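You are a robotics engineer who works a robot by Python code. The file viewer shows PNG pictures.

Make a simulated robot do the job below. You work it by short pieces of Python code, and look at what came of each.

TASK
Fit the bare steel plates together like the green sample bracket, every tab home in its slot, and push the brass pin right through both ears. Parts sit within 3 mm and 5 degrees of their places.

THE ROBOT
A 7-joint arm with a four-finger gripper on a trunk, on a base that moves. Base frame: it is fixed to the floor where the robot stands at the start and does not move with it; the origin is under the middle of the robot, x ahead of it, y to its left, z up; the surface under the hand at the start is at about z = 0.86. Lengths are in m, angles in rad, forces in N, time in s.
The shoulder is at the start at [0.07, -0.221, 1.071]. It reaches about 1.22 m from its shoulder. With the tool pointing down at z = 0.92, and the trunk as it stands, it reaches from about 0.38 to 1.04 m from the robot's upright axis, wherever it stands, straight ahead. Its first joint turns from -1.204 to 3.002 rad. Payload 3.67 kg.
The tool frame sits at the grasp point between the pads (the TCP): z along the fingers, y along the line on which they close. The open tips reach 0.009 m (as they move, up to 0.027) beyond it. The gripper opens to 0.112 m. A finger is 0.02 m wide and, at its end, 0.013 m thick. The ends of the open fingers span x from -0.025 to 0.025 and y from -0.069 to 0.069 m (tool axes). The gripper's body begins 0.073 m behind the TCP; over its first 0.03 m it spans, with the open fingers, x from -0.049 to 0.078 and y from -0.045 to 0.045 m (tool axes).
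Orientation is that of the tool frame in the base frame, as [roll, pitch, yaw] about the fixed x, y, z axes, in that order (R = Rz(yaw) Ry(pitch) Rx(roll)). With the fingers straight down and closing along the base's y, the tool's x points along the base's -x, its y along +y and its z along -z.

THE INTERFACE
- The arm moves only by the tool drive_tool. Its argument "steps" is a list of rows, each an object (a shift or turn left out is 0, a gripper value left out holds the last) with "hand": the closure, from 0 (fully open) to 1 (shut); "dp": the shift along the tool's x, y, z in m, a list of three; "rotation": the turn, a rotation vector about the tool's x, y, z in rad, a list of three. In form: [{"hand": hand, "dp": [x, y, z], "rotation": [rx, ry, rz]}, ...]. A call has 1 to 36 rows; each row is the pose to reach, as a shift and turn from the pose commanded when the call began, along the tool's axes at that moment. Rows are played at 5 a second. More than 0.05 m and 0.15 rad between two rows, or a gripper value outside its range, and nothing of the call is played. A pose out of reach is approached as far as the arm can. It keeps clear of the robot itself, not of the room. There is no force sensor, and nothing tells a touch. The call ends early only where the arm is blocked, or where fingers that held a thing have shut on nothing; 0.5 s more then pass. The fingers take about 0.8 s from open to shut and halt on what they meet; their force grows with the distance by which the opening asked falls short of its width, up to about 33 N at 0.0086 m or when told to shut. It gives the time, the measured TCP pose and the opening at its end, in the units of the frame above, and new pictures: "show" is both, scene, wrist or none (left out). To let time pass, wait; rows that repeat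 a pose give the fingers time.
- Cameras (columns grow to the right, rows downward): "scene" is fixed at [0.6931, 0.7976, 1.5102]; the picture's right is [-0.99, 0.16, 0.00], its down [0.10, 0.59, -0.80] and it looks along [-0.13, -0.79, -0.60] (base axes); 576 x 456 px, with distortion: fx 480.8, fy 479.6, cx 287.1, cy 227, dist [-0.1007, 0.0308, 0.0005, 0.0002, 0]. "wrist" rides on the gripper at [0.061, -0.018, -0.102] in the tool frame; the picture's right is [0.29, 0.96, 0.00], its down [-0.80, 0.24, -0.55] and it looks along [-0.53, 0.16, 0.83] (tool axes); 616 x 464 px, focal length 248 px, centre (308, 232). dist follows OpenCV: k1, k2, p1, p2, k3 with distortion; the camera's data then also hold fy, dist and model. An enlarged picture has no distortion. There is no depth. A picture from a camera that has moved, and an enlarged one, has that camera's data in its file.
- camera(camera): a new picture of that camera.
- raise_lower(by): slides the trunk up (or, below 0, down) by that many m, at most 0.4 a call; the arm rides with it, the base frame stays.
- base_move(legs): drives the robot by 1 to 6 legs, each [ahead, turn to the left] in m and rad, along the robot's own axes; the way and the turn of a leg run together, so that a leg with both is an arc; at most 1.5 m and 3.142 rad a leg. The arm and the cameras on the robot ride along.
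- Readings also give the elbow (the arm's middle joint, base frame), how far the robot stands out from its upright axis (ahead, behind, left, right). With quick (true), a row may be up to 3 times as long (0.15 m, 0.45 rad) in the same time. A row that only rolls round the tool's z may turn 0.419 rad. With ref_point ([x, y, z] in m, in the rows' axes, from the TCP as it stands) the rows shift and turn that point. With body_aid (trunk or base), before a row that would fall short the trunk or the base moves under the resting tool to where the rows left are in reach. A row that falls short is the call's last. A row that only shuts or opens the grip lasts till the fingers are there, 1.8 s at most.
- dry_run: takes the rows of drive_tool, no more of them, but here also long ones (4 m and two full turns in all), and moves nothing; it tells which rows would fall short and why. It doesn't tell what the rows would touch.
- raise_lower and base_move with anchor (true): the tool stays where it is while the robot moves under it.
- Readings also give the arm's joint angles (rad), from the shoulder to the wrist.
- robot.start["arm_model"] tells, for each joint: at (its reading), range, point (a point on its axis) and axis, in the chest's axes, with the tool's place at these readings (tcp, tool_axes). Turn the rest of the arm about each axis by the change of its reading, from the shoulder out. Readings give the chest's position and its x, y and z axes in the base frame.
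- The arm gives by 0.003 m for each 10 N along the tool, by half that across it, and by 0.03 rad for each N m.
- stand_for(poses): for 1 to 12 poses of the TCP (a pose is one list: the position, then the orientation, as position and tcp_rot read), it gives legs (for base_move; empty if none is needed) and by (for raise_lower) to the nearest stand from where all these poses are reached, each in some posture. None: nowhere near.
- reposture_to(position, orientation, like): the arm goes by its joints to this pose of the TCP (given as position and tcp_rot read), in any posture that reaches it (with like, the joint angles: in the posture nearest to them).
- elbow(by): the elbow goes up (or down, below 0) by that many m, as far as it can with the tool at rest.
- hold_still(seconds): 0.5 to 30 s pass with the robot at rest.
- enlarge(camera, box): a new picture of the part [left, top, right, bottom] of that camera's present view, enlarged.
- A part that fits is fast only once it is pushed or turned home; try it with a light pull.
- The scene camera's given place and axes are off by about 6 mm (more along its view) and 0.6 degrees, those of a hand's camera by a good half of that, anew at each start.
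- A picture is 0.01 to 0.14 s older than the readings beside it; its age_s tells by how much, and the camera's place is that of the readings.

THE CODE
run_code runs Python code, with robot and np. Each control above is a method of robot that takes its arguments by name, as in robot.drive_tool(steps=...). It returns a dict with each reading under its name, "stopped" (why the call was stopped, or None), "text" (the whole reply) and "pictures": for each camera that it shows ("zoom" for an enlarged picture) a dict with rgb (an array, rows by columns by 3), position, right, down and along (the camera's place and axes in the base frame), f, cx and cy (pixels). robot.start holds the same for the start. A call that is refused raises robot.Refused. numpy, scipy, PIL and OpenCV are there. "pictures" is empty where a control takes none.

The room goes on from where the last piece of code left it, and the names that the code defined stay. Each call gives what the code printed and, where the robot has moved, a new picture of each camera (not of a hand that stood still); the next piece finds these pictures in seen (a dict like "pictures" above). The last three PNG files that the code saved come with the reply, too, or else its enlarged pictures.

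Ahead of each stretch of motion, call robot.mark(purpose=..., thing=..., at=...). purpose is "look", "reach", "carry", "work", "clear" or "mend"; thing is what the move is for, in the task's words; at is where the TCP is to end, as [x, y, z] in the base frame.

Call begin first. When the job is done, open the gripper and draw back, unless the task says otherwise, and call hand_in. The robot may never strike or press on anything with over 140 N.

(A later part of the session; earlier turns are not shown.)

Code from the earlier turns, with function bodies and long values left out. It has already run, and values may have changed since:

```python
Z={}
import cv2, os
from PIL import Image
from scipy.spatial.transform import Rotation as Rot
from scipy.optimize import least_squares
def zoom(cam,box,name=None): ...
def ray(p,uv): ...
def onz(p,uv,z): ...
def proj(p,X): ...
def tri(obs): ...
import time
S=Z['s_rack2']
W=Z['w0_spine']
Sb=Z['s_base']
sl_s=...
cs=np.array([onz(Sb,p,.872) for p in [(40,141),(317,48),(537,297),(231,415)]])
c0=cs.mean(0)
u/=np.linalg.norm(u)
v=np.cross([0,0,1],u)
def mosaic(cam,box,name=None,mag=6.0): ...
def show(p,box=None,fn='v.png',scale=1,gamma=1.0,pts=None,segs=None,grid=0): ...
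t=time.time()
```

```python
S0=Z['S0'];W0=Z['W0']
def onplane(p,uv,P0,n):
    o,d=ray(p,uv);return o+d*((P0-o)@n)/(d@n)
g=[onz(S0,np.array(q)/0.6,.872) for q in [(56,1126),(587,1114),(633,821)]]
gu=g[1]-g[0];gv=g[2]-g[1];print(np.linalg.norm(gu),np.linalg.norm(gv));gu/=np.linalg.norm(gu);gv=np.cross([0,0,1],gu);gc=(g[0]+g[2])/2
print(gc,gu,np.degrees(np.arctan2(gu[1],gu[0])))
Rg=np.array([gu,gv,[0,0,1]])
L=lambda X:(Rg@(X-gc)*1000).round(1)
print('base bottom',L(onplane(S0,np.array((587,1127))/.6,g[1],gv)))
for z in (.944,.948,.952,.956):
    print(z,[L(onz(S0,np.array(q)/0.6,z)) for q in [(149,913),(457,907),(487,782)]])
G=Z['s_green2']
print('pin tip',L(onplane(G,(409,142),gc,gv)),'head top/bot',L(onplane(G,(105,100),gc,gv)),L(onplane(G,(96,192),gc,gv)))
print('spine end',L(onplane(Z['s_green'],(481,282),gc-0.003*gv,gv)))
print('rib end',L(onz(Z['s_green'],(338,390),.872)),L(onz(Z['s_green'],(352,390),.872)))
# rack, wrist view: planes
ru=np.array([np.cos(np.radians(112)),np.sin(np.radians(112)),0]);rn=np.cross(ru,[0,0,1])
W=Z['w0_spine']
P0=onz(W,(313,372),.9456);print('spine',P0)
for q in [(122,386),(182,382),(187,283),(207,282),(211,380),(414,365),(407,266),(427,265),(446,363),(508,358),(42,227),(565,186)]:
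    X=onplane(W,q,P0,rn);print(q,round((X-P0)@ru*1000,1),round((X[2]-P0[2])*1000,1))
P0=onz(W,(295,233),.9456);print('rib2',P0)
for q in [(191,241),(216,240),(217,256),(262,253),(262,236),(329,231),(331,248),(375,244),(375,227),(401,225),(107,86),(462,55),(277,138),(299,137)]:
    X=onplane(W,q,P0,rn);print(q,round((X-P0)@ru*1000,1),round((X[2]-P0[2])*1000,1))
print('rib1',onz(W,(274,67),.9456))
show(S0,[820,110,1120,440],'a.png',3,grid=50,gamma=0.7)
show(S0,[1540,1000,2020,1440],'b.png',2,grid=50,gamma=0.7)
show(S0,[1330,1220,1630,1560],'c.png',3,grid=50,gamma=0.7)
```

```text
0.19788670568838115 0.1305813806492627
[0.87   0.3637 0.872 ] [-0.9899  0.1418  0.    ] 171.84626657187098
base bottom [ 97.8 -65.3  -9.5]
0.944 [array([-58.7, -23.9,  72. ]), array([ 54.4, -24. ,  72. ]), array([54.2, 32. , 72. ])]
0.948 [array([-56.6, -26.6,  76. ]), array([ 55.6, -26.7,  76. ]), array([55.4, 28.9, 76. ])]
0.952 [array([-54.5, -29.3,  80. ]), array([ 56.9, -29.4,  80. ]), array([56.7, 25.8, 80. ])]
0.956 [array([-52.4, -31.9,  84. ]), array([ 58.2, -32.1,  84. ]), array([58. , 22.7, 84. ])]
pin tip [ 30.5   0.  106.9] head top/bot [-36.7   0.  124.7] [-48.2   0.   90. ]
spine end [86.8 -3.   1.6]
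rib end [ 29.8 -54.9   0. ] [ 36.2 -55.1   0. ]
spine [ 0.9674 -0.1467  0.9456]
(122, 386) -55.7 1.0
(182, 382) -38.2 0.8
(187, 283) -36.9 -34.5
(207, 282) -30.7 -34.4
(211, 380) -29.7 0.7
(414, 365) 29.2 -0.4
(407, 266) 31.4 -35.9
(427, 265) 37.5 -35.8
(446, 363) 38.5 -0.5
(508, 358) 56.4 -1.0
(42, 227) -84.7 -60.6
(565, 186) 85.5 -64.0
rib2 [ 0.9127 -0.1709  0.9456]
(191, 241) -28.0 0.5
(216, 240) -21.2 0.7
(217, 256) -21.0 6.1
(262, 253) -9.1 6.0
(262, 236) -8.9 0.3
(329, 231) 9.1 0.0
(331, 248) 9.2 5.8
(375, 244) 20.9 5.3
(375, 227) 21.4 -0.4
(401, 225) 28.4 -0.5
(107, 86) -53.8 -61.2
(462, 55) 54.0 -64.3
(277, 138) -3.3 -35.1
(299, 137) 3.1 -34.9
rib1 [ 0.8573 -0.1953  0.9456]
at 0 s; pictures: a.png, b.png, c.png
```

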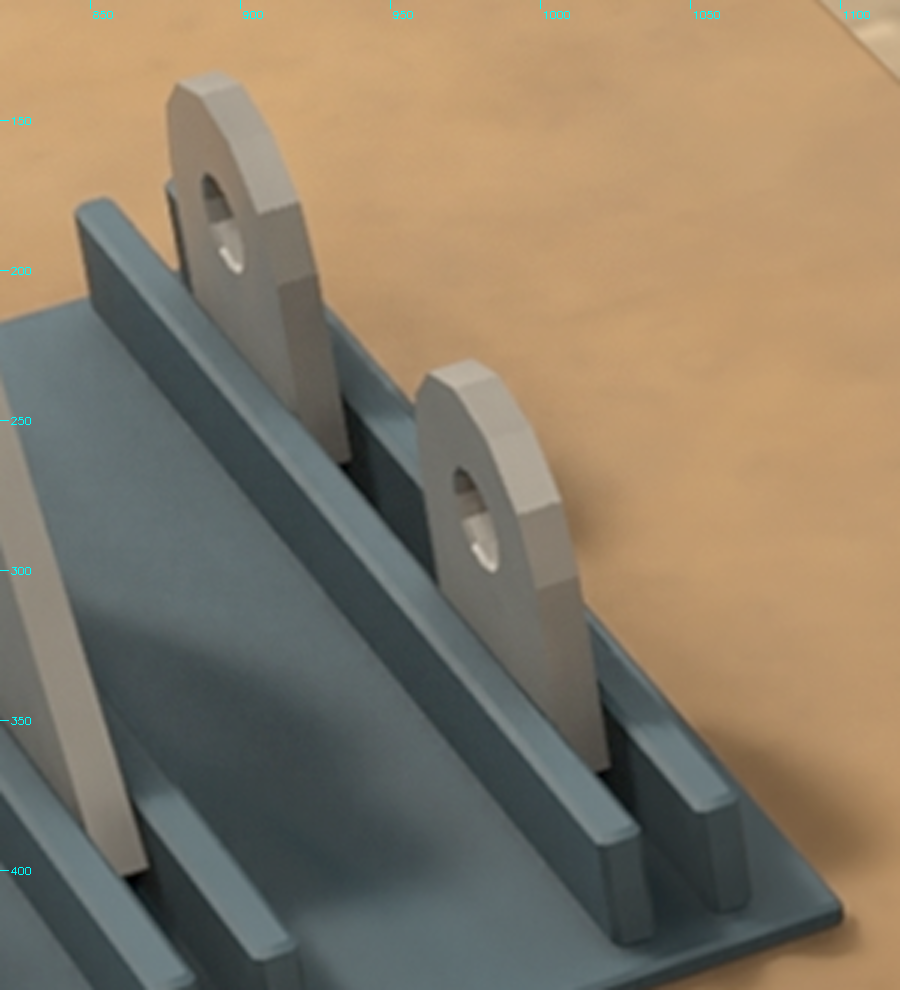

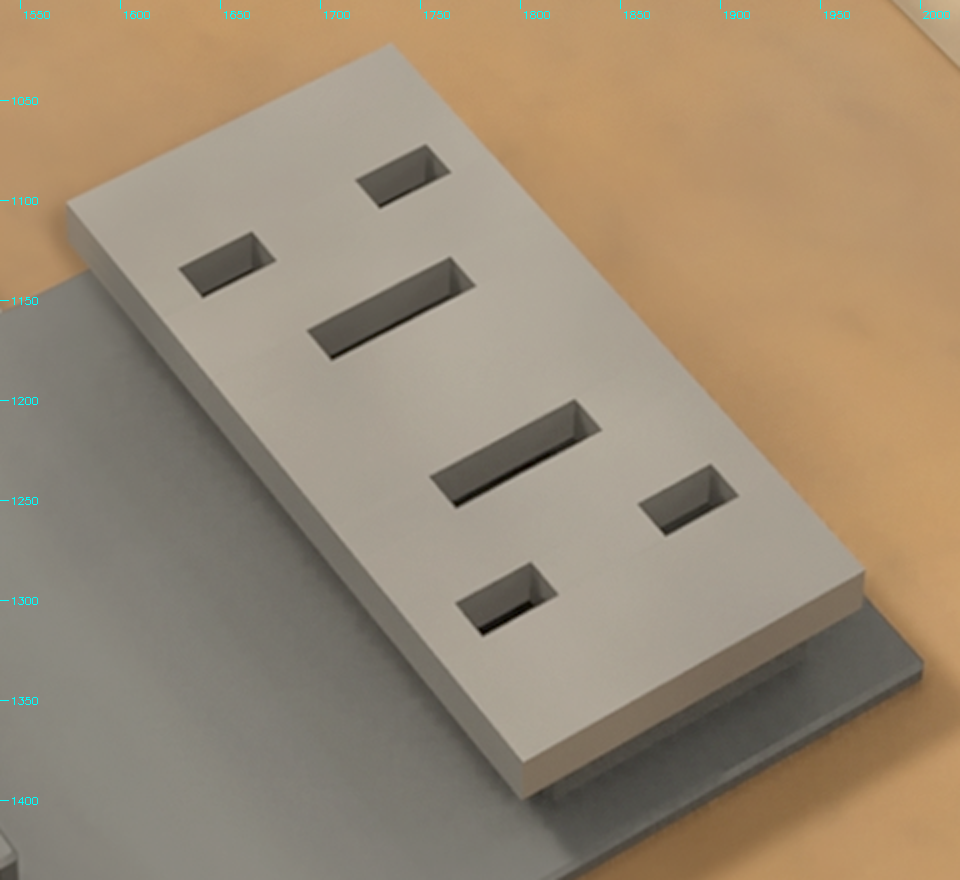

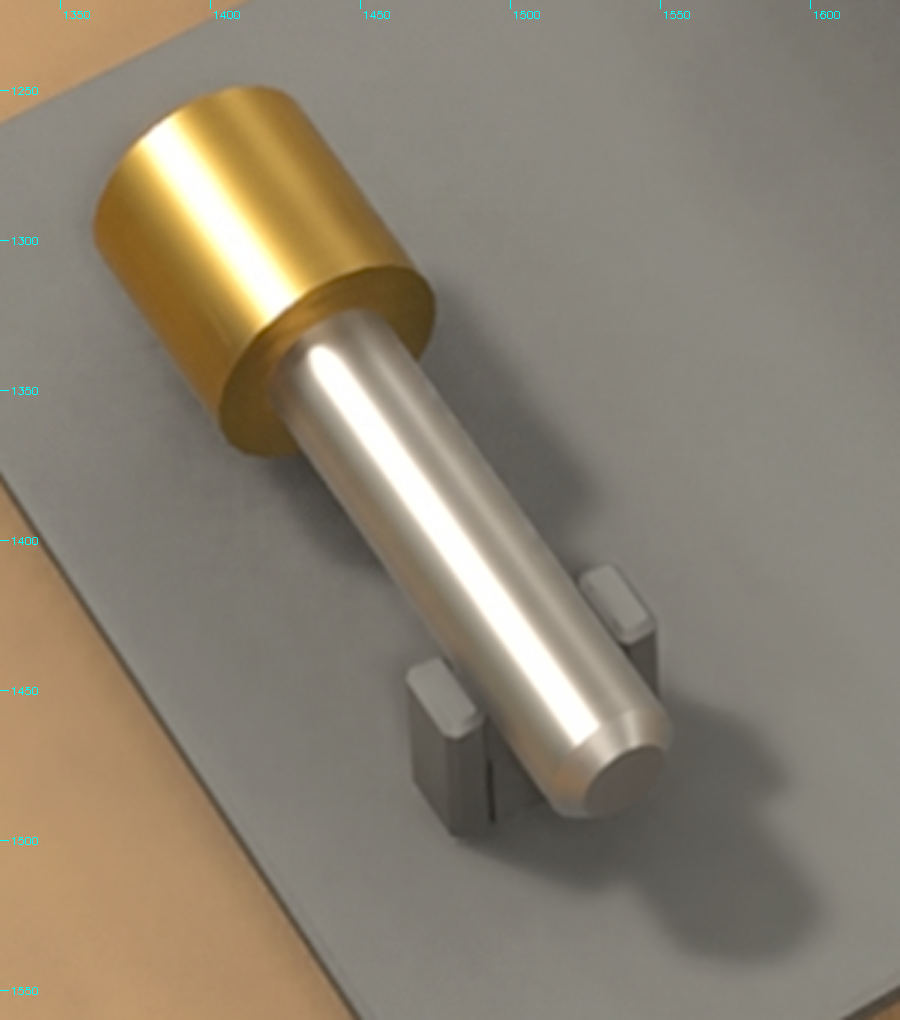

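```python
PR=dict(bL=99.,bW=65.,bT=10.,sA=61.3,sAw=12.,rP=33.8,rA=35.6,rAw=10.,cl=0.25,th=3.,H=70.,sB=87.,sT=56.,rB=55.,rT=28.,
        tabL=8.,ch=1.2,chL=2.,uA=15.,uAw=6.,uL=6.,sD=35.5,rD=35.3,xw=3.3,xc=1.3,xcL=3.,
        tL=56.,tW=28.,tT=8.,eP=14.,eAw=12.,eL=6.,eB=20.,eR=20.,eH=30.,eh=6.5,
        pR=6.,pL=50.,hR=11.,hL=26.,pc=1.5,pcL=2.5,kL=96.,kW=112.,yL=60.,yW=65.)
DIMS=list(PR)
def prism(loops,a,b,kind):
    f=(lambda p,t:(p[0],t,p[1])) if kind=='v' else (lambda p,t:(p[0],p[1],t))
    E=[];F=[[[f(p,t) for p in lp] for lp in loops] for t in(a,b)]
    for lp in loops:
        for i,p in enumerate(lp):
            q=lp[(i+1)%len(lp)]
            if len(p)<3 or p[2]!='n': E+=[(f(p,a),f(q,a)),(f(p,b),f(q,b))]
            if len(p)<3 or p[2]!='s': E.append((f(p,a),f(p,b)))
            F.append([[f(p,a),f(q,a),f(q,b),f(p,b)]])
    return E,F
def frus(x,w,t,z0,z1,c):
    A=[(x-w,-t,z0),(x+w,-t,z0),(x+w,t,z0),(x-w,t,z0)];B=[(x-w+c,-t+c,z1),(x+w-c,-t+c,z1),(x+w-c,t-c,z1),(x-w+c,t-c,z1)]
    E=[];F=[[B]]
    for i in range(4):
        j=(i+1)%4;E+=[(A[i],B[i]),(B[i],B[j])];F.append([[A[i],A[j],B[j],B[i]]])
    return E,F
rect=lambda x,y,a,b:[(x-a,y-b),(x+a,y-b),(x+a,y+b),(x-a,y+b)]
def join(*ps): return sum((p[0] for p in ps),[]),sum((p[1] for p in ps),[])
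class D:
    def __init__(s,d): s.d=d;s.used=set()
    def __getattr__(s,k): s.used.add(k);return s.d[k]
def m_base(d,c=None):
    lp=[rect(0,0,d.bL,d.bW)]+[rect(s*d.sA,0,d.sAw+d.cl,d.th+d.cl) for s in(-1,1)]+[rect(s*d.rP,t*d.rA,d.th+d.cl,d.rAw+d.cl) for s in(-1,1) for t in(-1,1)]
    return prism(lp,-d.bT,0,'h')
def m_top(d,c=None):
    lp=[rect(0,0,d.tL,d.tW)]+[rect(s*d.eP,0,d.th+d.cl,d.eAw+d.cl) for s in(-1,1)]+[rect(s*d.rP,t*d.uA,d.th+d.cl2,d.uAw+d.cl2) for s in(-1,1) for t in(-1,1)]
    return prism(lp,-d.tT,0,'h')
PR['cl2']=0.35;DIMS.append('cl2')
def tabd(x,w,z): return [(x-w,0),(x-w,z),(x+w,z),(x+w,0)]
def m_spine(d,c=None):
    z=-d.tabL+d.chL
    sl=lambda x:[(x+d.xw+d.xc,d.H),(x+d.xw,d.H-d.xcL),(x+d.xw,d.H-d.sD),(x-d.xw,d.H-d.sD),(x-d.xw,d.H-d.xcL),(x-d.xw-d.xc,d.H)]
    lp=[(-d.sB,0)]+tabd(-d.sA,d.sAw,z)+tabd(d.sA,d.sAw,z)+[(d.sB,0),(d.sT,d.H)]+sl(d.rP)+sl(-d.rP)+[(-d.sT,d.H)]
    return join(prism([lp],-d.th,d.th,'v'),*[frus(s*d.sA,d.sAw,d.th,z,-d.tabL,d.ch) for s in(-1,1)])
def m_rib(d,c=None):
    z=-d.tabL+d.chL;zu=d.H+d.uL-d.chL
    ut=lambda x:[(x+d.uAw,d.H),(x+d.uAw,zu),(x-d.uAw,zu),(x-d.uAw,d.H)]
    lp=[(-d.rB,0)]+tabd(-d.rA,d.rAw,z)+[(-d.xw-d.xc,0),(-d.xw,d.xcL),(-d.xw,d.rD),(d.xw,d.rD),(d.xw,d.xcL),(d.xw+d.xc,0)]+tabd(d.rA,d.rAw,z)+[(d.rB,0),(d.rT,d.H)]+ut(d.uA)+ut(-d.uA)+[(-d.rT,d.H)]
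    return join(prism([lp],-d.th,d.th,'v'),*[frus(s*d.rA,d.rAw,d.th,z,-d.tabL,d.ch) for s in(-1,1)],*[frus(s*d.uA,d.uAw,d.th,zu,d.H+d.uL,d.ch) for s in(-1,1)])
EN=8;HN=12;HO=0.
def m_ear(d,c=None):
    z=-d.eL+d.chL
    lp=[(-d.eB,0)]+tabd(0,d.eAw,z)+[(d.eB,0)]+[(d.eR*np.cos(a),d.eH+d.eR*np.sin(a)) for a in np.linspace(0,np.pi,EN)]
    h=[(d.eh*np.cos(a),d.eH+d.eh*np.sin(a),'s') for a in (np.arange(HN)+HO)*2*np.pi/HN]
    return join(prism([lp,h],-d.th,d.th,'v'),frus(0,d.eAw,d.th,z,-d.eL,d.ch))
def m_rack(d,c=None): 
    E,F=prism([rect(0,0,d.kL,d.kW)],-3,0,'h');return [e for e in E if e[0][2]==0 and e[1][2]==0],F
def m_pin(d,c):
    # x along the axis toward the tip, origin under the head
    E=[];F=[];N=36;A=np.arange(N)*2*np.pi/N
    ring=lambda x,r:[(x,r*np.cos(a),r*np.sin(a)) for a in A]
    prof=[(-d.hL,d.hR),(0,d.hR),(0,d.pR),(d.pL-d.pcL,d.pR),(d.pL,d.pR-d.pc)]
    for i,(x,r) in enumerate(prof):
        R_=ring(x,r*1.002)
        if i!=2: E+=[(R_[j],R_[(j+1)%N]) for j in range(N)]
        F.append([ring(x,r*.99)])
    for (x0,r0),(x1,r1) in zip(prof[:-1],prof[1:]):
        if x0!=x1:
            a,b=ring(x0,r0*.99),ring(x1,r1*.99);F+=[[[a[j],a[(j+2)%N],b[(j+2)%N],b[j]]] for j in range(0,N,2)]
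    rho=np.hypot(c[1],c[2]);a0=np.arctan2(c[2],c[1])
    for x0,x1,r in[(-d.hL,0,d.hR),(0,d.pL-d.pcL,d.pR)]:
        for s in(-1,1):
            a=a0+s*np.arccos(r/rho);E.append(((x0,r*np.cos(a),r*np.sin(a)),(x1,r*np.cos(a),r*np.sin(a))))
    return E,F
MOD=dict(base=m_base,top=m_top,spine=m_spine,rib=m_rib,ear=m_ear,pin=m_pin,rack=m_rack)
def HT(R=np.eye(3),t=(0,0,0)):
    T=np.eye(4);T[:3,:3]=R;T[:3,3]=t;return T
inv=np.linalg.inv
def tf(T,X): return np.asarray(X,float)@T[:3,:3].T+T[:3,3]
AX=['x','y','z','a','b','c']
def keys(n,w='xyzabc'): return [n+'.'+k for k in w]
def setp(n,v):
    for k,x in zip(keys(n),v): PR[k]=float(x)
def getp(n): return np.array([PR[k] for k in keys(n)])
def eul(a,b,c):
    a,b,c=np.radians([a,b,c]);ca,sa,cb,sb,cc,sc=np.cos(a),np.sin(a),np.cos(b),np.sin(b),np.cos(c),np.sin(c)
    return np.array([[cc*cb,cc*sb*sa-sc*ca,cc*sb*ca+sc*sa],[sc*cb,sc*sb*sa+cc*ca,sc*sb*ca-cc*sa],[-sb,cb*sa,cb*ca]])
def T6(v): return HT(eul(*v[3:]),v[:3])
def V6(T): return np.r_[T[:3,3],Rot.from_matrix(T[:3,:3]).as_euler('xyz',degrees=True)]
def PT(d,n): return T6([getattr(d,k) for k in keys(n)])
def camT(p):
    R=np.array([p['right'],p['down'],p['along']]).T;U,_,Vt=np.linalg.svd(R);return HT(U@Vt,np.array(p['position'])*1000)
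def readT(r): return HT(Rot.from_euler('xyz',r['tcp_rot']).as_matrix(),np.array(r['position'])*1000)
TC=inv(readT(robot.start))@camT(W0);print(TC)
PRIOR={}
def prior(n,sig,mean=None):
    for i,(k,s) in enumerate(zip(keys(n),sig)): PRIOR[k]=(PR[k] if mean is None else mean[i],s)
setp('cs',[0]*6);prior('cs',[6,6,9,.6,.6,.6]);setp('cw',[0]*6);prior('cw',[3,3,4,.35,.35,.35])
STOP={};VIEW={};OBJ={}
def addstop(n,T): STOP[n]=T;setp('n'+n,[0]*6);prior('n'+n,[.3,.3,.3,.05,.05,.05])
def toolT(d,n): return STOP[n]@PT(d,'n'+n)
def viewT(d,v):
    V=VIEW[v]
    if Z[v]['cam']=='scene': return camT(Z[v])@PT(d,'cs')
    return toolT(d,V['stop'])@TC@PT(d,'cw')
def objT(d,o,v=None):
    par=OBJ[o].get('par')
    if par=='tool': return toolT(d,VIEW[v]['stop'])@PT(d,o)
    if par: return objT(d,par,v)@PT(d,o)
    return PT(d,o)
def addobj(n,kind,v,par=None): OBJ[n]=dict(kind=kind,par=par);setp(n,v)
def geom(d,v,o):
    T=inv(viewT(d,v))@objT(d,o,v);E,F=MOD[OBJ[o]['kind']](d,inv(T)[:3,3])
    return tf(T,np.array(E,float)),F,T
def pj(p,X): return X[...,:2]/X[...,2:]*p['f']+[p['cx'],p['cy']]
def hidden(X,faces):
    h=np.zeros(len(X),bool);Ln=np.linalg.norm(X,axis=1)
    for loops in faces:
        P=loops[0];n=np.cross(P-P[0],np.roll(P,-1,0)-P[0]).sum(0);nn=np.linalg.norm(n)
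        if nn<1e-9: continue
        n/=nn;den=X@n;den[np.abs(den)<1e-9]=1e-9;t=(P[0]@n)/den
        m=np.where((t>0)&((1-t)*Ln>0.08)&~h)[0]
        if not len(m): continue
        ax=[i for i in range(3) if i!=np.abs(n).argmax()];Q=(X[m]*t[m,None])[:,ax];ins=np.zeros(len(m),bool)
        for lp in loops:
            a=lp[:,ax];b=np.roll(a,-1,0);dy=b[:,1]-a[:,1];dy[dy==0]=1e-12
            c=((a[:,1]>Q[:,1:])!=(b[:,1]>Q[:,1:]))&(Q[:,:1]<a[:,0]+(Q[:,1:]-a[:,1])*(b[:,0]-a[:,0])/dy);ins^=(c.sum(1)%2==1)
        h[m[ins]]=True
    return h
def boxF(x0,x1,y0,y1,z0,z1): return prism([[(x0,y0),(x1,y0),(x1,y1),(x0,y1)]],z0,z1,'h')[1]
def extraocc(d,v): return []
def samples(v,step=5):
    d=D(PR);V=VIEW[v];p=Z[v];G={o:geom(d,v,o) for o in V['objs']+V.get('occ',[])}
    faces=[[tf(T,lp) for lp in f] for E,F,T in G.values() for f in F]+extraocc(d,v)
    out={};H,W=p['rgb'].shape[:2]
    for o in V['objs']:
        E=G[o][0];q=pj(p,E);Ls=np.linalg.norm(q[:,1]-q[:,0],axis=1);I=[];Tt=[]
        for i,l in enumerate(Ls):
            if l<6 or E[i,:,2].min()<10: continue
            n=int(min(max(1,(l-6)//step),60));I+=[i]*n;Tt+=list((3+(np.arange(n)+.5)/n*(l-6))/l)
        I=np.array(I,int);Tt=np.array(Tt);X=E[I,0]+(E[I,1]-E[I,0])*Tt[:,None];u=pj(p,X)
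        ok=(u[:,0]>8)&(u[:,1]>8)&(u[:,0]<W-8)&(u[:,1]<H-8)
        for poly in V.get('mask',[]):
            ok&=np.array([cv2.pointPolygonTest(np.array(poly,np.float32),(float(a),float(b)),False)<0 for a,b in u])
        ok[ok]=~hidden(X[ok],faces)
        tg=(q[I,1]-q[I,0])/Ls[I,None]
        out[o]=dict(I=I[ok],t=Tt[ok],u=u[ok],tg=tg[ok])
    return out
from scipy.ndimage import map_coordinates,gaussian_filter1d
MEAS={}
def measure(v,R,thr=2.0):
    p=Z[v];sm=samples(v)
    if 'fl' not in p: p['fl']=p['rgb'].astype(np.float32)
    for k in [k for k in MEAS if k[0]==v]: del MEAS[k]
    for o,s in sm.items():
        if not len(s['I']): continue
        nr=np.c_[-s['tg'][:,1],s['tg'][:,0]];ds=np.arange(-R-4,R+4.01,.5);prof=0
        for k in(-2,-1,0,1,2):
            Q=(s['u'][:,None]+ds[None,:,None]*nr[:,None]+k*s['tg'][:,None]-.5).astype(np.float32)
            prof=prof+cv2.remap(p['fl'],Q[...,0],Q[...,1],cv2.INTER_LINEAR,borderMode=cv2.BORDER_REPLICATE)/5
        g=np.linalg.norm(gaussian_filter1d(prof,1.8,axis=1,order=1),axis=2)*2/1.73
        pk=np.zeros_like(g,bool);pk[:,1:-1]=(g[:,1:-1]>=g[:,:-2])&(g[:,1:-1]>g[:,2:]);pk&=(np.abs(ds)<=R)&(g>thr)&(g>0.2*g.max(1,keepdims=True))
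        sc=np.where(pk,np.sqrt(g)*np.exp(-.5*(ds/(R*.55))**2),0);j=np.clip(sc.argmax(1),1,len(ds)-2);ok=sc.max(1)>0;i=np.arange(len(j))
        a,b,c=g[i,j-1],g[i,j],g[i,j+1];off=ds[j]+.25*(a-c)/np.minimum(a-2*b+c,-1e-9)
        if ok.any(): MEAS[v,o]=dict(I=s['I'][ok],m=(s['u']+off[:,None]*nr)[ok],w=np.clip(b/6,0.3,1)[ok])
def resid(d,k):
    v,o=k;M=MEAS[k];q=pj(Z[v],geom(d,v,o)[0][M['I']]);t=q[:,1]-q[:,0];t/=np.linalg.norm(t,axis=1)[:,None];e=M['m']-q[:,0]
    return t[:,0]*e[:,1]-t[:,1]*e[:,0]
SIG={}
def solve(free,views,c=1.0,it=3,sig=1.5):
    free=list(dict.fromkeys(free));ix={k:i for i,k in enumerate(free)};n=len(free)
    for _ in range(it):
        A=np.eye(n)*1e-3;b=np.zeros(n)
        for k in MEAS:
            if k[0] not in views: continue
            d=D(PR);r=resid(d,k);us=[u for u in d.used if u in ix]
            if not us: continue
            J=np.zeros((len(r),len(us)))
            for j,u in enumerate(us):
                PR[u]+=1e-3;J[:,j]=(resid(D(PR),k)-r)/1e-3;PR[u]-=1e-3
            w=MEAS[k]['w']/(1+(r/c)**2)/sig**2;ii=[ix[u] for u in us]
            A[np.ix_(ii,ii)]+=J.T@(J*w[:,None]);b[ii]-=J.T@(w*r)
        for k,(m,s) in PRIOR.items():
            if k in ix: A[ix[k],ix[k]]+=1/s**2;b[ix[k]]-=(PR[k]-m)/s**2
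        dx=np.linalg.solve(A,b)
        for k,x in zip(free,dx): PR[k]+=x
    SIG.update(zip(free,np.sqrt(np.diag(inv(A)))))
def fit(free,views,Rs=(10,6,4,3),allviews=None):
    for R in Rs:
        for v in views: measure(v,R)
        solve(free,allviews or views,c=max(R/4,.6))
def report(views):
    for k in MEAS:
        if k[0] in views: r=resid(D(PR),k);print(k,len(r),'med %.2f in1 %.2f'%(np.median(np.abs(r)),(np.abs(r)<1).mean()))
def pp(*ns):
    for n in ns: print(n,getp(n).round(2),'+-',np.array([SIG.get(k,0) for k in keys(n)]).round(2))
def overlay(v,fn,objs=None,box=None,scale=None,gamma=.8,pad=40):
    sm=samples(v,step=4);U=np.vstack([s['u'] for o,s in sm.items() if objs is None or o in objs])
    if box is None: box=[*(U.min(0)-pad),*(U.max(0)+pad)]
    if scale is None: scale=min(3,1200/(box[2]-box[0]),1100/(box[3]-box[1]))
    show(Z[v],box,fn,scale,gamma,pts=np.vstack([s['u'] for s in sm.values()]),grid=100 if scale<2 else 50)
def cal(v):
    T=viewT(D(PR),v);q=dict(Z[v]);q.update(position=T[:3,3]/1000,right=T[:3,0],down=T[:3,1],along=T[:3,2]);return q
def ptfit(free,obs):
    # obs: (view, obj, local point or func, uv)
    def f(x):
        PR.update(zip(free,x));d=D(PR);r=[]
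        for v,o,X,uv in obs: r+=list((pj(Z[v],tf(inv(viewT(d,v))@objT(d,o,v),X(d) if callable(X) else X))-uv)/2)
        return r+[(PR[k]-PRIOR[k][0])/PRIOR[k][1] for k in free if k in PRIOR]
    s=least_squares(f,[PR[k] for k in free]);r=f(s.x);print('ptfit px',(np.array(r[:2*len(obs)])*2).round(1))
def conv(a,uv,b):
    a=Z[a];b=Z[b];return (np.array(uv)-[a['cx'],a['cy']])/a['f']*b['f']+[b['cx'],b['cy']]
addstop('0',readT(robot.start))
addobj('base','base',[698,0.5,872,0,0,111.7]);addobj('spineR','spine',[968,-145,875.6,0,0,112]);addobj('ribA','rib',[913,-169,875.6,0,0,112]);addobj('ribB','rib',[858,-193,875.6,0,0,112])
VIEW['S0']=dict(stop='0',objs=['base','spineR','ribA','ribB']);VIEW['W0']=dict(stop='0',objs=['base','spineR','ribA','ribB'],mask=[[(2380,800),(2500,590),(2660,630),(2760,760),(2700,900)]])
obs=[]
for s,w,X in [((40,141),(25,409),(-1,-1)),((317,48),(63,138),(-1,1)),((537,297),(589,92),(1,1)),((231,415),(455,379),(1,-1))]:
    fn=lambda d,X=X:(X[0]*d.bL,X[1]*d.bW,0);obs+=[('S0','base',fn,conv('s_base',s,'S0')),('W0','base',fn,conv('w0_base',w,'W0'))]
for o,X,s,w in [('spineR',(-56,-3,70),(48,75),(124,399)),('spineR',(-56,3,70),(64,71),(122,386)),('spineR',(56,-3,70),(122,208),(505,372)),('spineR',(56,3,70),(141,204),(508,358)),
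   ('ribA',(28,3,70),(280,122),(401,225)),('ribA',(28,-3,70),(264,126),(399,239)),('ribB',(28,3,70),(430,78),(390,58)),('ribB',(28,-3,70),(414,82),(389,75)),
   ('ribA',(-28,3,70),None,(191,241)),('ribB',(-28,3,70),None,(160,77)),('spineR',(87,3,0),(210,399),None),('ribA',(55,3,0),(338,305),None),('ribB',(55,3,0),(484,258),None)]:
    if s: obs.append(('S0',o,X,conv('s_rack2',s,'S0')))
    if w: obs.append(('W0',o,X,conv('w0_spine',w,'W0')))
free=keys('cs')+keys('cw')+['bL','bW']+sum([keys(o,'xyzc') for o in ['base','spineR','ribA','ribB']],[])
ptfit(free,obs);pp('cs','cw','base','spineR','ribA','ribB');print(PR['bL'],PR['bW'])
overlay('S0','a.png');overlay('W0','b.png')
```

```text
[[   0.2881   -0.797    -0.5308   61.9111]
 [   0.9576    0.2401    0.1592  -18.7029]
 [   0.0006   -0.5542    0.8324 -102.0111]
 [   0.        0.        0.        1.    ]]
ptfit px [-0.6 -1.6 -0.2 -0.   0.9  0.1  0.7  1.1  0.6 -0.6  0.1 -0.  -0.4  1.3 -0.7 -1.2 -0.5  0.5 -0.7 -0.8 -1.   0.2 -1.7 -0.4  3.1  0.9  2.6  0.2  0.6
 -0.  -0.5  1.1 -0.3 -0.1 -1.1 -0.7  0.2  0.4  2.   0.5 -0.2  0.1 -1.3 -0.5  1.1  0.4  0.9  0.6 -0.7 -0.1  0.4  0.  -2.3 -0.7 -0.4 -0.5 -0.9 -0.5]
cs [ 2.06  0.85 -6.11  0.27 -0.35 -0.03] +- [0 0 0 0 0 0]
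cw [-0.83  0.01  0.51 -0.02 -0.42 -0.02] +- [0 0 0 0 0 0]
base [702.13  -4.48 873.08   0.     0.   111.84] +- [0 0 0 0 0 0]
spineR [ 970.56 -149.93  876.25    0.      0.    113.31] +- [0 0 0 0 0 0]
ribA [ 915.44 -173.86  876.43    0.      0.    113.65] +- [0 0 0 0 0 0]
ribB [ 860.6  -197.67  876.33    0.      0.    113.51] +- [0 0 0 0 0 0]
99.75854280957385 65.65329918986129
at 0 s; pictures: a.png, b.png
```

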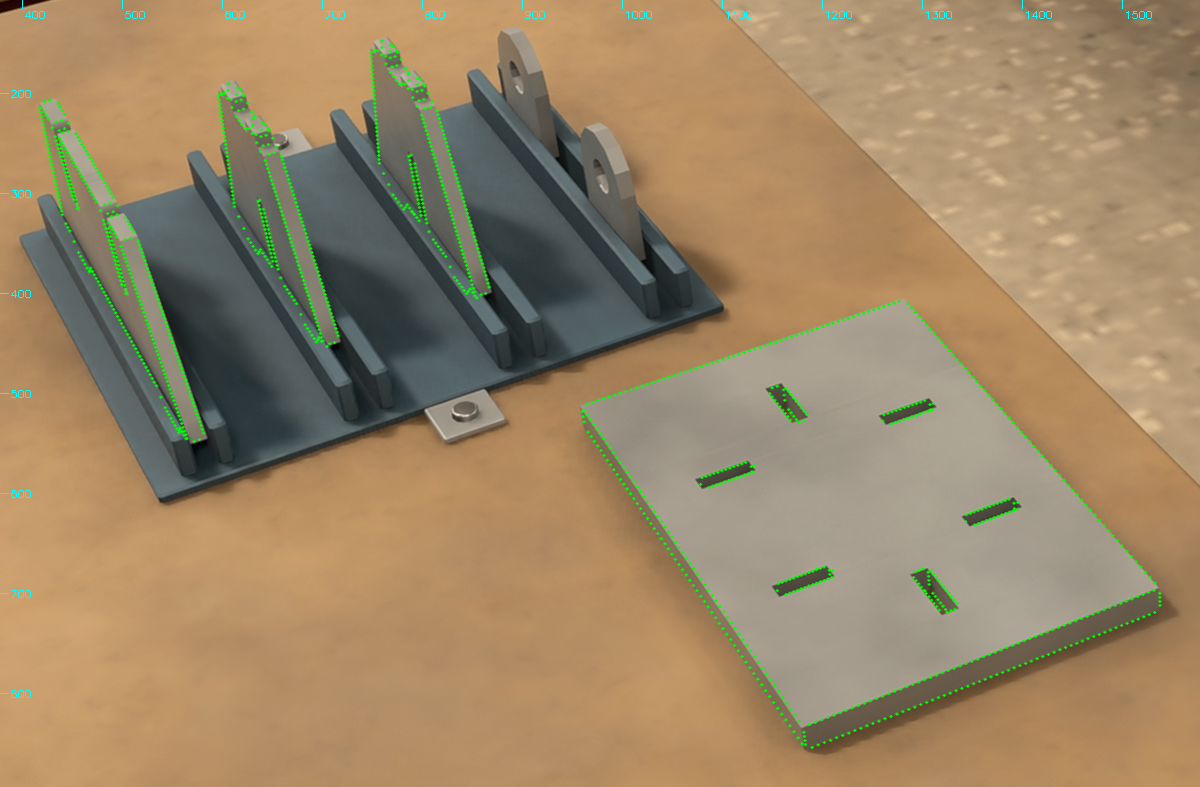

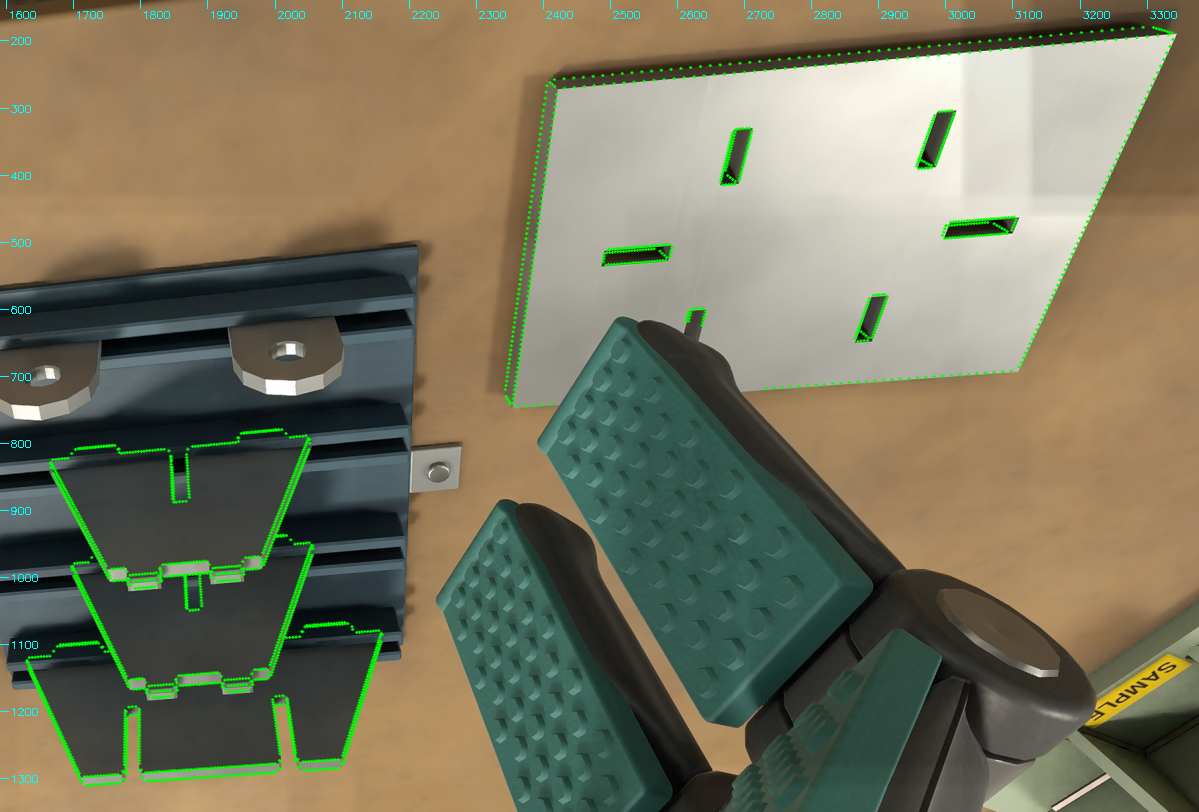

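```python
PR.update(kH=20.,kg=3.5,kt=6.,kl=90.,kp=60.);DIMS+=['kH','kg','kt','kl','kp']
def m_rack(d,c=None):
    E,F=prism([rect(0,0,d.kL,d.kW)],-3,0,'h');E=[e for e in E if e[0][2]==0 and e[1][2]==0]
    for y in(-1.5,-.5,.5,1.5):
        for s in(-1,1):
            e,f=prism([rect(0,y*d.kp+s*(d.kg+d.kt/2),d.kl,d.kt/2)],0,d.kH,'h');F+=f;E+=[x for x in e if x[0][2]>0 or x[1][2]>0]
    return E,F
MOD['rack']=m_rack
addobj('rack','rack',[888,-186,866,0,0,113.5])
A=lambda q:np.array(q)/3+[820,110]
ptfit(keys('rack','xyz')+['kL','kW','kH','kl'],[('S0','rack',lambda d:(-d.kL,-d.kW,0),np.array((239,207))/.6),('S0','rack',lambda d:(d.kL,-d.kW,0),np.array((323,362))/.6),('S0','rack',lambda d:(d.kL,d.kW,0),A((843,906))),
 ('W0','rack',lambda d:(-d.kL,d.kW,0),conv('w0_rack',(82,70),'W0')),('W0','rack',lambda d:(d.kL,d.kW,0),conv('w0_rack',(475,28),'W0')),
 ('S0','rack',lambda d:(d.kl,80.5,d.kH),A((601,842))),('S0','rack',lambda d:(d.kl,80.5,0),A((618,948))),('S0','rack',lambda d:(-d.kl,80.5,d.kH),A((73,204)))])
pp('rack');print([PR[k] for k in['kL','kW','kH','kl']])
Tr=PT(D(PR),'rack')
addobj('earA','ear',[*tf(Tr,(45,90,0))[:2],874,0,0,113.5]);addobj('earB','ear',[*tf(Tr,(-45,90,0))[:2],874,0,0,113.5])
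ptfit(keys('earA','xyz')+keys('earB','xyz')+['eH','eB','eR'],[('S0','earA',lambda d:(0,-3,d.eH),A((476,520))),('S0','earB',lambda d:(0,-3,d.eH),A((223,223))),
 ('S0','earA',lambda d:(d.eB,3,0),A((610,768))),('S0','earB',lambda d:(d.eB,3,0),A((351,460))),('S0','earA',lambda d:(d.eR,3,d.eH),A((578,577))),('S0','earB',lambda d:(d.eR,3,d.eH),A((317,274))),
 ('W0','earA',lambda d:(0,3,d.eH),conv('w0_ears',(488,93),'W0')),('W0','earB',lambda d:(0,3,d.eH),conv('w0_ears',(124,131),'W0'))])
pp('earA','earB');print([PR[k] for k in['eH','eB','eR']])
addobj('topT','top',[560,270,885,0,0,118]);B=lambda q:np.array(q)/2+[1540,1000]
ptfit(keys('topT','xyzc'),[('S0','topT',(-56.3,-28,0),B((66,203))),('S0','topT',(-56.3,28,0),B((390,42))),('S0','topT',(56.3,28,0),B((865,570))),('S0','topT',(56.3,-28,0),B((523,762)))]);pp('topT')
addobj('pinT','pin',[640,290,885,0,0,118]);C=lambda q:np.array(q)/3+[1330,1220]
ptfit(keys('pinT','xyc'),[('S0','pinT',(0,0,0),C((328,361))),('S0','pinT',(50,0,0),C((625,780)))]);pp('pinT')
addobj('gb','base',[873,360,873,0,0,171.8])
ptfit(keys('gb','xyzc'),[('S0','gb',lambda d,s=s:(s[0]*d.bL,s[1]*d.bW,0),np.array(q)/.6) for s,q in[((-1,-1),(56,1126)),((1,-1),(587,1114)),((1,1),(633,821))]]);pp('gb')
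addobj('gs','spine',[0]*6,'gb');addobj('gr1','rib',[-33.8,0,0,0,0,90],'gb');addobj('gr2','rib',[33.8,0,0,0,0,90],'gb');addobj('gt','top',[0,0,78,0,0,0],'gb')
addobj('ge1','ear',[-14,0,0,0,0,90],'gt');addobj('ge2','ear',[14,0,0,0,0,90],'gt');addobj('gp','pin',[-18,0,30,0,0,0],'gt')
GS=['gb','gs','gr1','gr2','gt','ge1','ge2','gp']
VIEW['S0'].update(objs=['base','spineR','ribA','ribB','earA','earB','topT','pinT']+GS,occ=['rack'])
VIEW['W0'].update(objs=['base','spineR','ribA','ribB','earA','earB'],occ=['rack'])
overlay('S0','a.png',GS);overlay('S0','b.png',['topT','pinT']);overlay('W0','c.png',['earA','earB'])
```

```text
ptfit px [-0.9 -1.  -0.5  0.3  1.3 -0.3 -0.2  0.8 -0.8  1.1  0.7 -1.7  1.1  2.3  1.6  1.4]
rack [ 887.67 -186.13  866.67    0.      0.    113.5 ] +- [0 0 0 0 0 0]
[np.float64(99.37770551039215), np.float64(109.64667792600083), np.float64(18.49261711691552), np.float64(93.83501016319052)]
ptfit px [ 0.   0.3 -0.4  0.1  0.1  0.1 -0.1 -0.1  0.4 -0.2  0.1 -0.2 -0.1  0.3  0.1 -0.3]
earA [ 787.84 -180.53  875.22    0.      0.    113.5 ] +- [0 0 0 0 0 0]
earB [ 823.66 -262.8   875.61    0.      0.    113.5 ] +- [0 0 0 0 0 0]
[np.float64(29.536579708791848), np.float64(20.513551370714207), np.float64(19.7959277297809)]
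ptfit px [-0.1 -0.8 -0.3  0.7  0.   0.3  0.3 -0.1]
topT [571.03 290.93 881.06   0.     0.   113.42] +- [0 0 0 0 0 0]
ptfit px [-0.2 -0.4  0.2  0.4]
pinT [665.93 328.8  885.     0.     0.   113.46] +- [0 0 0 0 0 0]
ptfit px [-0.4  0.3 -0.3 -1.2  0.8  1.1]
gb [874.07 363.87 872.75   0.     0.   172.15] +- [0 0 0 0 0 0]
at 0 s; pictures: a.png, b.png, c.png
```

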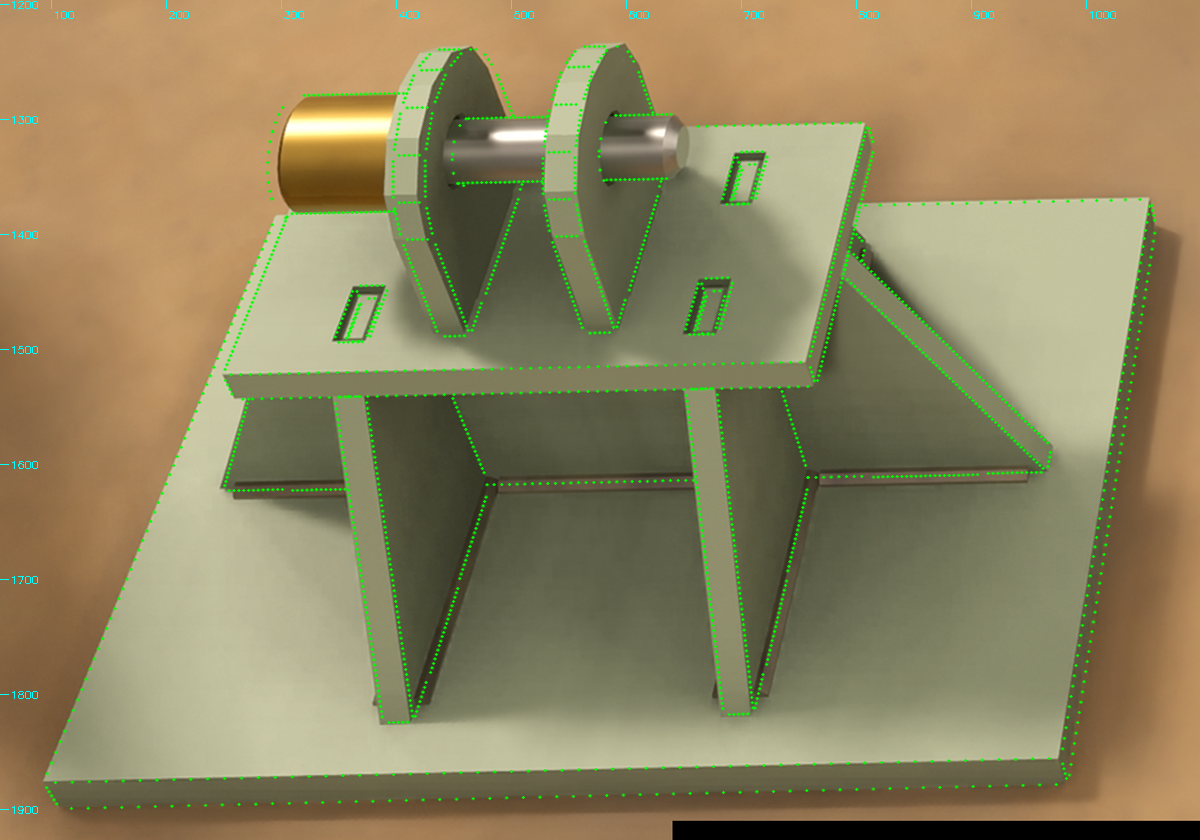

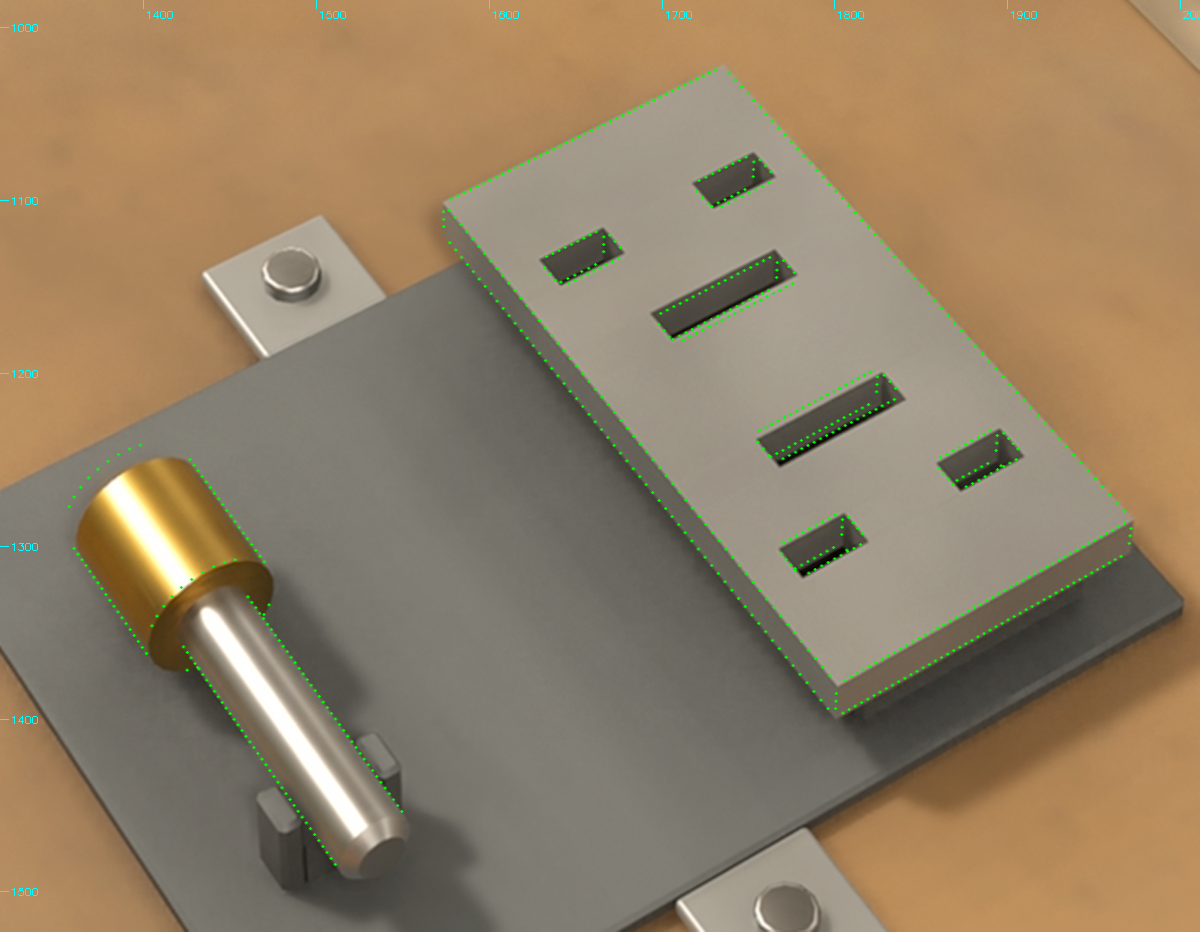

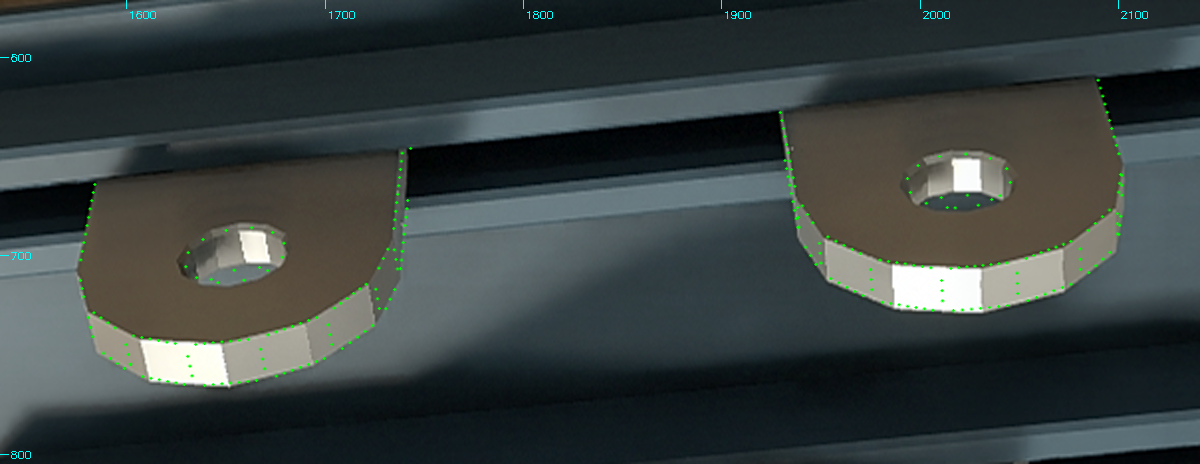

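```python
PR.update(eP=15.,hL=23.,eh=6.6,eh2=7.6,hc=1.,eB=20.,eR=20.,eH=30.);DIMS+=['eh2','hc']
def m_ear(d,c=None):
    z=-d.eL+d.chL
    lp=[(-d.eR,0)]+tabd(0,d.eAw,z)+[(d.eR,0)]+[(d.eR*np.cos(a),d.eH+d.eR*np.sin(a)) for a in np.linspace(0,np.pi,7)]
    A=(np.arange(12)+.5)*np.pi/6
    h=[(d.eh2*np.cos(a),d.eH+d.eh2*np.sin(a)) for a in A]
    E,F=prism([lp],-d.th,d.th,'v');F[0].append([(x,-d.th,z_) for x,z_ in h]);F[1].append([(x,d.th,z_) for x,z_ in h])
    rs=[[(r*np.cos(a),y,d.eH+r*np.sin(a)) for a in A] for r,y in[(d.eh2,-d.th),(d.eh,-d.th+d.hc),(d.eh,d.th-d.hc),(d.eh2,d.th)]]
    for r in rs: E+=[(r[j],r[(j+1)%12]) for j in range(12)]
    for a,b in zip(rs[:-1],rs[1:]): F+=[[[a[j],a[(j+1)%12],b[(j+1)%12],b[j]]] for j in range(12)]
    return join((E,F),frus(0,d.eAw,d.th,z,-d.eL,d.ch))
MOD['ear']=m_ear
PR['ge1.x']=-15;PR['ge2.x']=15
for k in DIMS: PRIOR[k]=(PR[k],1.0)
RK=['spineR','ribA','ribB','earA','earB']
for o in RK: PRIOR[o+'.a']=(0,1.);PRIOR[o+'.b']=(0,.05)
PRIOR['pinT.z']=(885,5)
FD=[k for k in DIMS if k[0]!='k']
free0=keys('cs')+keys('cw')+FD+sum([keys(o,'xyzc') for o in ['base','gb','topT','pinT']],[])+sum([keys(o,'xyzac') for o in RK],[])+['gr1.x','gr2.x','gt.z','ge1.x','ge2.x','gp.x','gp.z']
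t=time.time();fit(free0,['S0','W0'],Rs=(5,4,3,3));print(time.time()-t)
report(['S0','W0']);pp('cs','cw','base','gb','topT','pinT',*RK,'gr1','gr2','gt','ge1','ge2','gp')
def pd(ks=None): print({k:(round(float(PR[k]),2),round(float(SIG.get(k,0)),2)) for k in (ks or FD)})
pd()
overlay('S0','a.png',RK);overlay('W0','c.png',RK)
```

```text
6.028593301773071
('S0', 'base') 501 med 0.05 in1 0.99
('S0', 'spineR') 225 med 0.13 in1 0.99
('S0', 'ribA') 159 med 0.08 in1 0.97
('S0', 'ribB') 150 med 0.08 in1 0.99
('S0', 'earA') 55 med 0.09 in1 0.91
('S0', 'earB') 55 med 0.08 in1 0.98
('S0', 'topT') 488 med 0.05 in1 0.98
('S0', 'pinT') 105 med 0.14 in1 0.95
('S0', 'gb') 370 med 0.11 in1 0.92
('S0', 'gs') 160 med 0.14 in1 0.69
('S0', 'gr1') 179 med 0.07 in1 0.95
('S0', 'gr2') 195 med 0.09 in1 0.92
('S0', 'gt') 357 med 0.08 in1 1.00
('S0', 'ge1') 139 med 0.13 in1 0.98
('S0', 'ge2') 140 med 0.08 in1 0.98
('S0', 'gp') 90 med 0.18 in1 0.93
('W0', 'base') 579 med 0.06 in1 0.97
('W0', 'spineR') 393 med 0.07 in1 0.88
('W0', 'ribA') 270 med 0.12 in1 0.97
('W0', 'ribB') 288 med 0.12 in1 0.95
('W0', 'earA') 134 med 0.13 in1 0.93
('W0', 'earB') 131 med 0.10 in1 0.96
cs [ 2.43 -3.76 -3.34  0.07 -0.41  0.  ] +- [4.3  2.98 4.62 0.03 0.18 0.14]
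cw [-0.03  0.39  1.08 -0.04 -0.4   0.06] +- [2.73 2.68 3.08 0.04 0.13 0.19]
base [702.6   -4.32 875.01   0.     0.   111.83] +- [2.76 2.74 2.97 0.   0.   0.23]
gb [873.83 361.88 875.38   0.     0.   172.01] +- [3.29 3.41 2.98 0.   0.   0.23]
topT [571.97 292.52 886.75   0.     0.   113.46] +- [3.06 3.2  3.   0.   0.   0.24]
pinT [665.73 324.41 883.1    0.     0.   113.38] +- [3.11 4.38 3.73 0.   0.   0.27]
spineR [ 969.48 -149.6   877.92   -0.04    0.    113.46] +- [3.05 2.99 2.97 0.11 0.   0.23]
ribA [ 914.77 -173.38  877.95   -0.      0.    113.46] +- [2.99 2.9  2.97 0.11 0.   0.24]
ribB [ 860.08 -197.13  877.93   -0.      0.    113.46] +- [2.94 2.84 2.97 0.11 0.   0.25]
earA [ 787.58 -179.87  876.36    0.02    0.    113.49] +- [2.87 2.76 2.98 0.25 0.   0.35]
earB [ 823.18 -261.91  876.34    0.06    0.    113.45] +- [2.98 2.83 2.98 0.25 0.   0.35]
gr1 [-33.81   0.     0.     0.     0.    90.  ] +- [0.14 0.   0.   0.   0.   0.  ]
gr2 [33.77  0.    0.    0.    0.   90.  ] +- [0.13 0.   0.   0.   0.   0.  ]
gt [ 0.    0.   77.65  0.    0.    0.  ] +- [0.   0.   0.31 0.   0.   0.  ]
ge1 [-14.94   0.     0.     0.     0.    90.  ] +- [0.08 0.   0.   0.   0.   0.  ]
ge2 [14.87  0.    0.    0.    0.   90.  ] +- [0.08 0.   0.   0.   0.   0.  ]
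gp [-18.19   0.    29.75   0.     0.     0.  ] +- [0.32 0.   0.14 0.   0.   0.  ]
{'bL': (99.41, 0.38), 'bW': (65.65, 0.25), 'bT': (9.88, 0.08), 'sA': (61.6, 0.25), 'sAw': (11.98, 0.11), 'rP': (33.78, 0.13), 'rA': (35.76, 0.15), 'rAw': (10.0, 0.08), 'cl': (0.15, 0.03), 'th': (3.03, 0.02), 'H': (69.59, 0.28), 'sB': (87.42, 0.34), 'sT': (55.63, 0.22), 'rB': (55.67, 0.22), 'rT': (27.85, 0.12), 'tabL': (8.0, 1.0), 'ch': (1.19, 0.04), 'chL': (1.3, 0.1), 'uA': (14.93, 0.07), 'uAw': (5.98, 0.05), 'uL': (6.97, 0.09), 'sD': (35.1, 0.25), 'rD': (35.12, 0.34), 'xw': (3.26, 0.04), 'xc': (1.03, 0.2), 'xcL': (4.05, 0.39), 'tL': (55.69, 0.21), 'tW': (27.89, 0.11), 'tT': (8.0, 0.07), 'eP': (14.91, 0.07), 'eAw': (11.98, 0.14), 'eL': (6.0, 1.0), 'eB': (20.0, 1.0), 'eR': (19.88, 0.08), 'eH': (29.86, 0.14), 'eh': (6.56, 0.12), 'pR': (6.01, 0.05), 'pL': (50.0, 1.0), 'hR': (10.84, 0.07), 'hL': (23.09, 0.28), 'pc': (1.5, 1.0), 'pcL': (2.5, 1.0), 'yL': (60.0, 1.0), 'yW': (65.0, 1.0), 'cl2': (0.17, 0.04), 'eh2': (7.35, 0.1), 'hc': (0.69, 0.11)}
at 0 s; pictures: a.png, c.png
```

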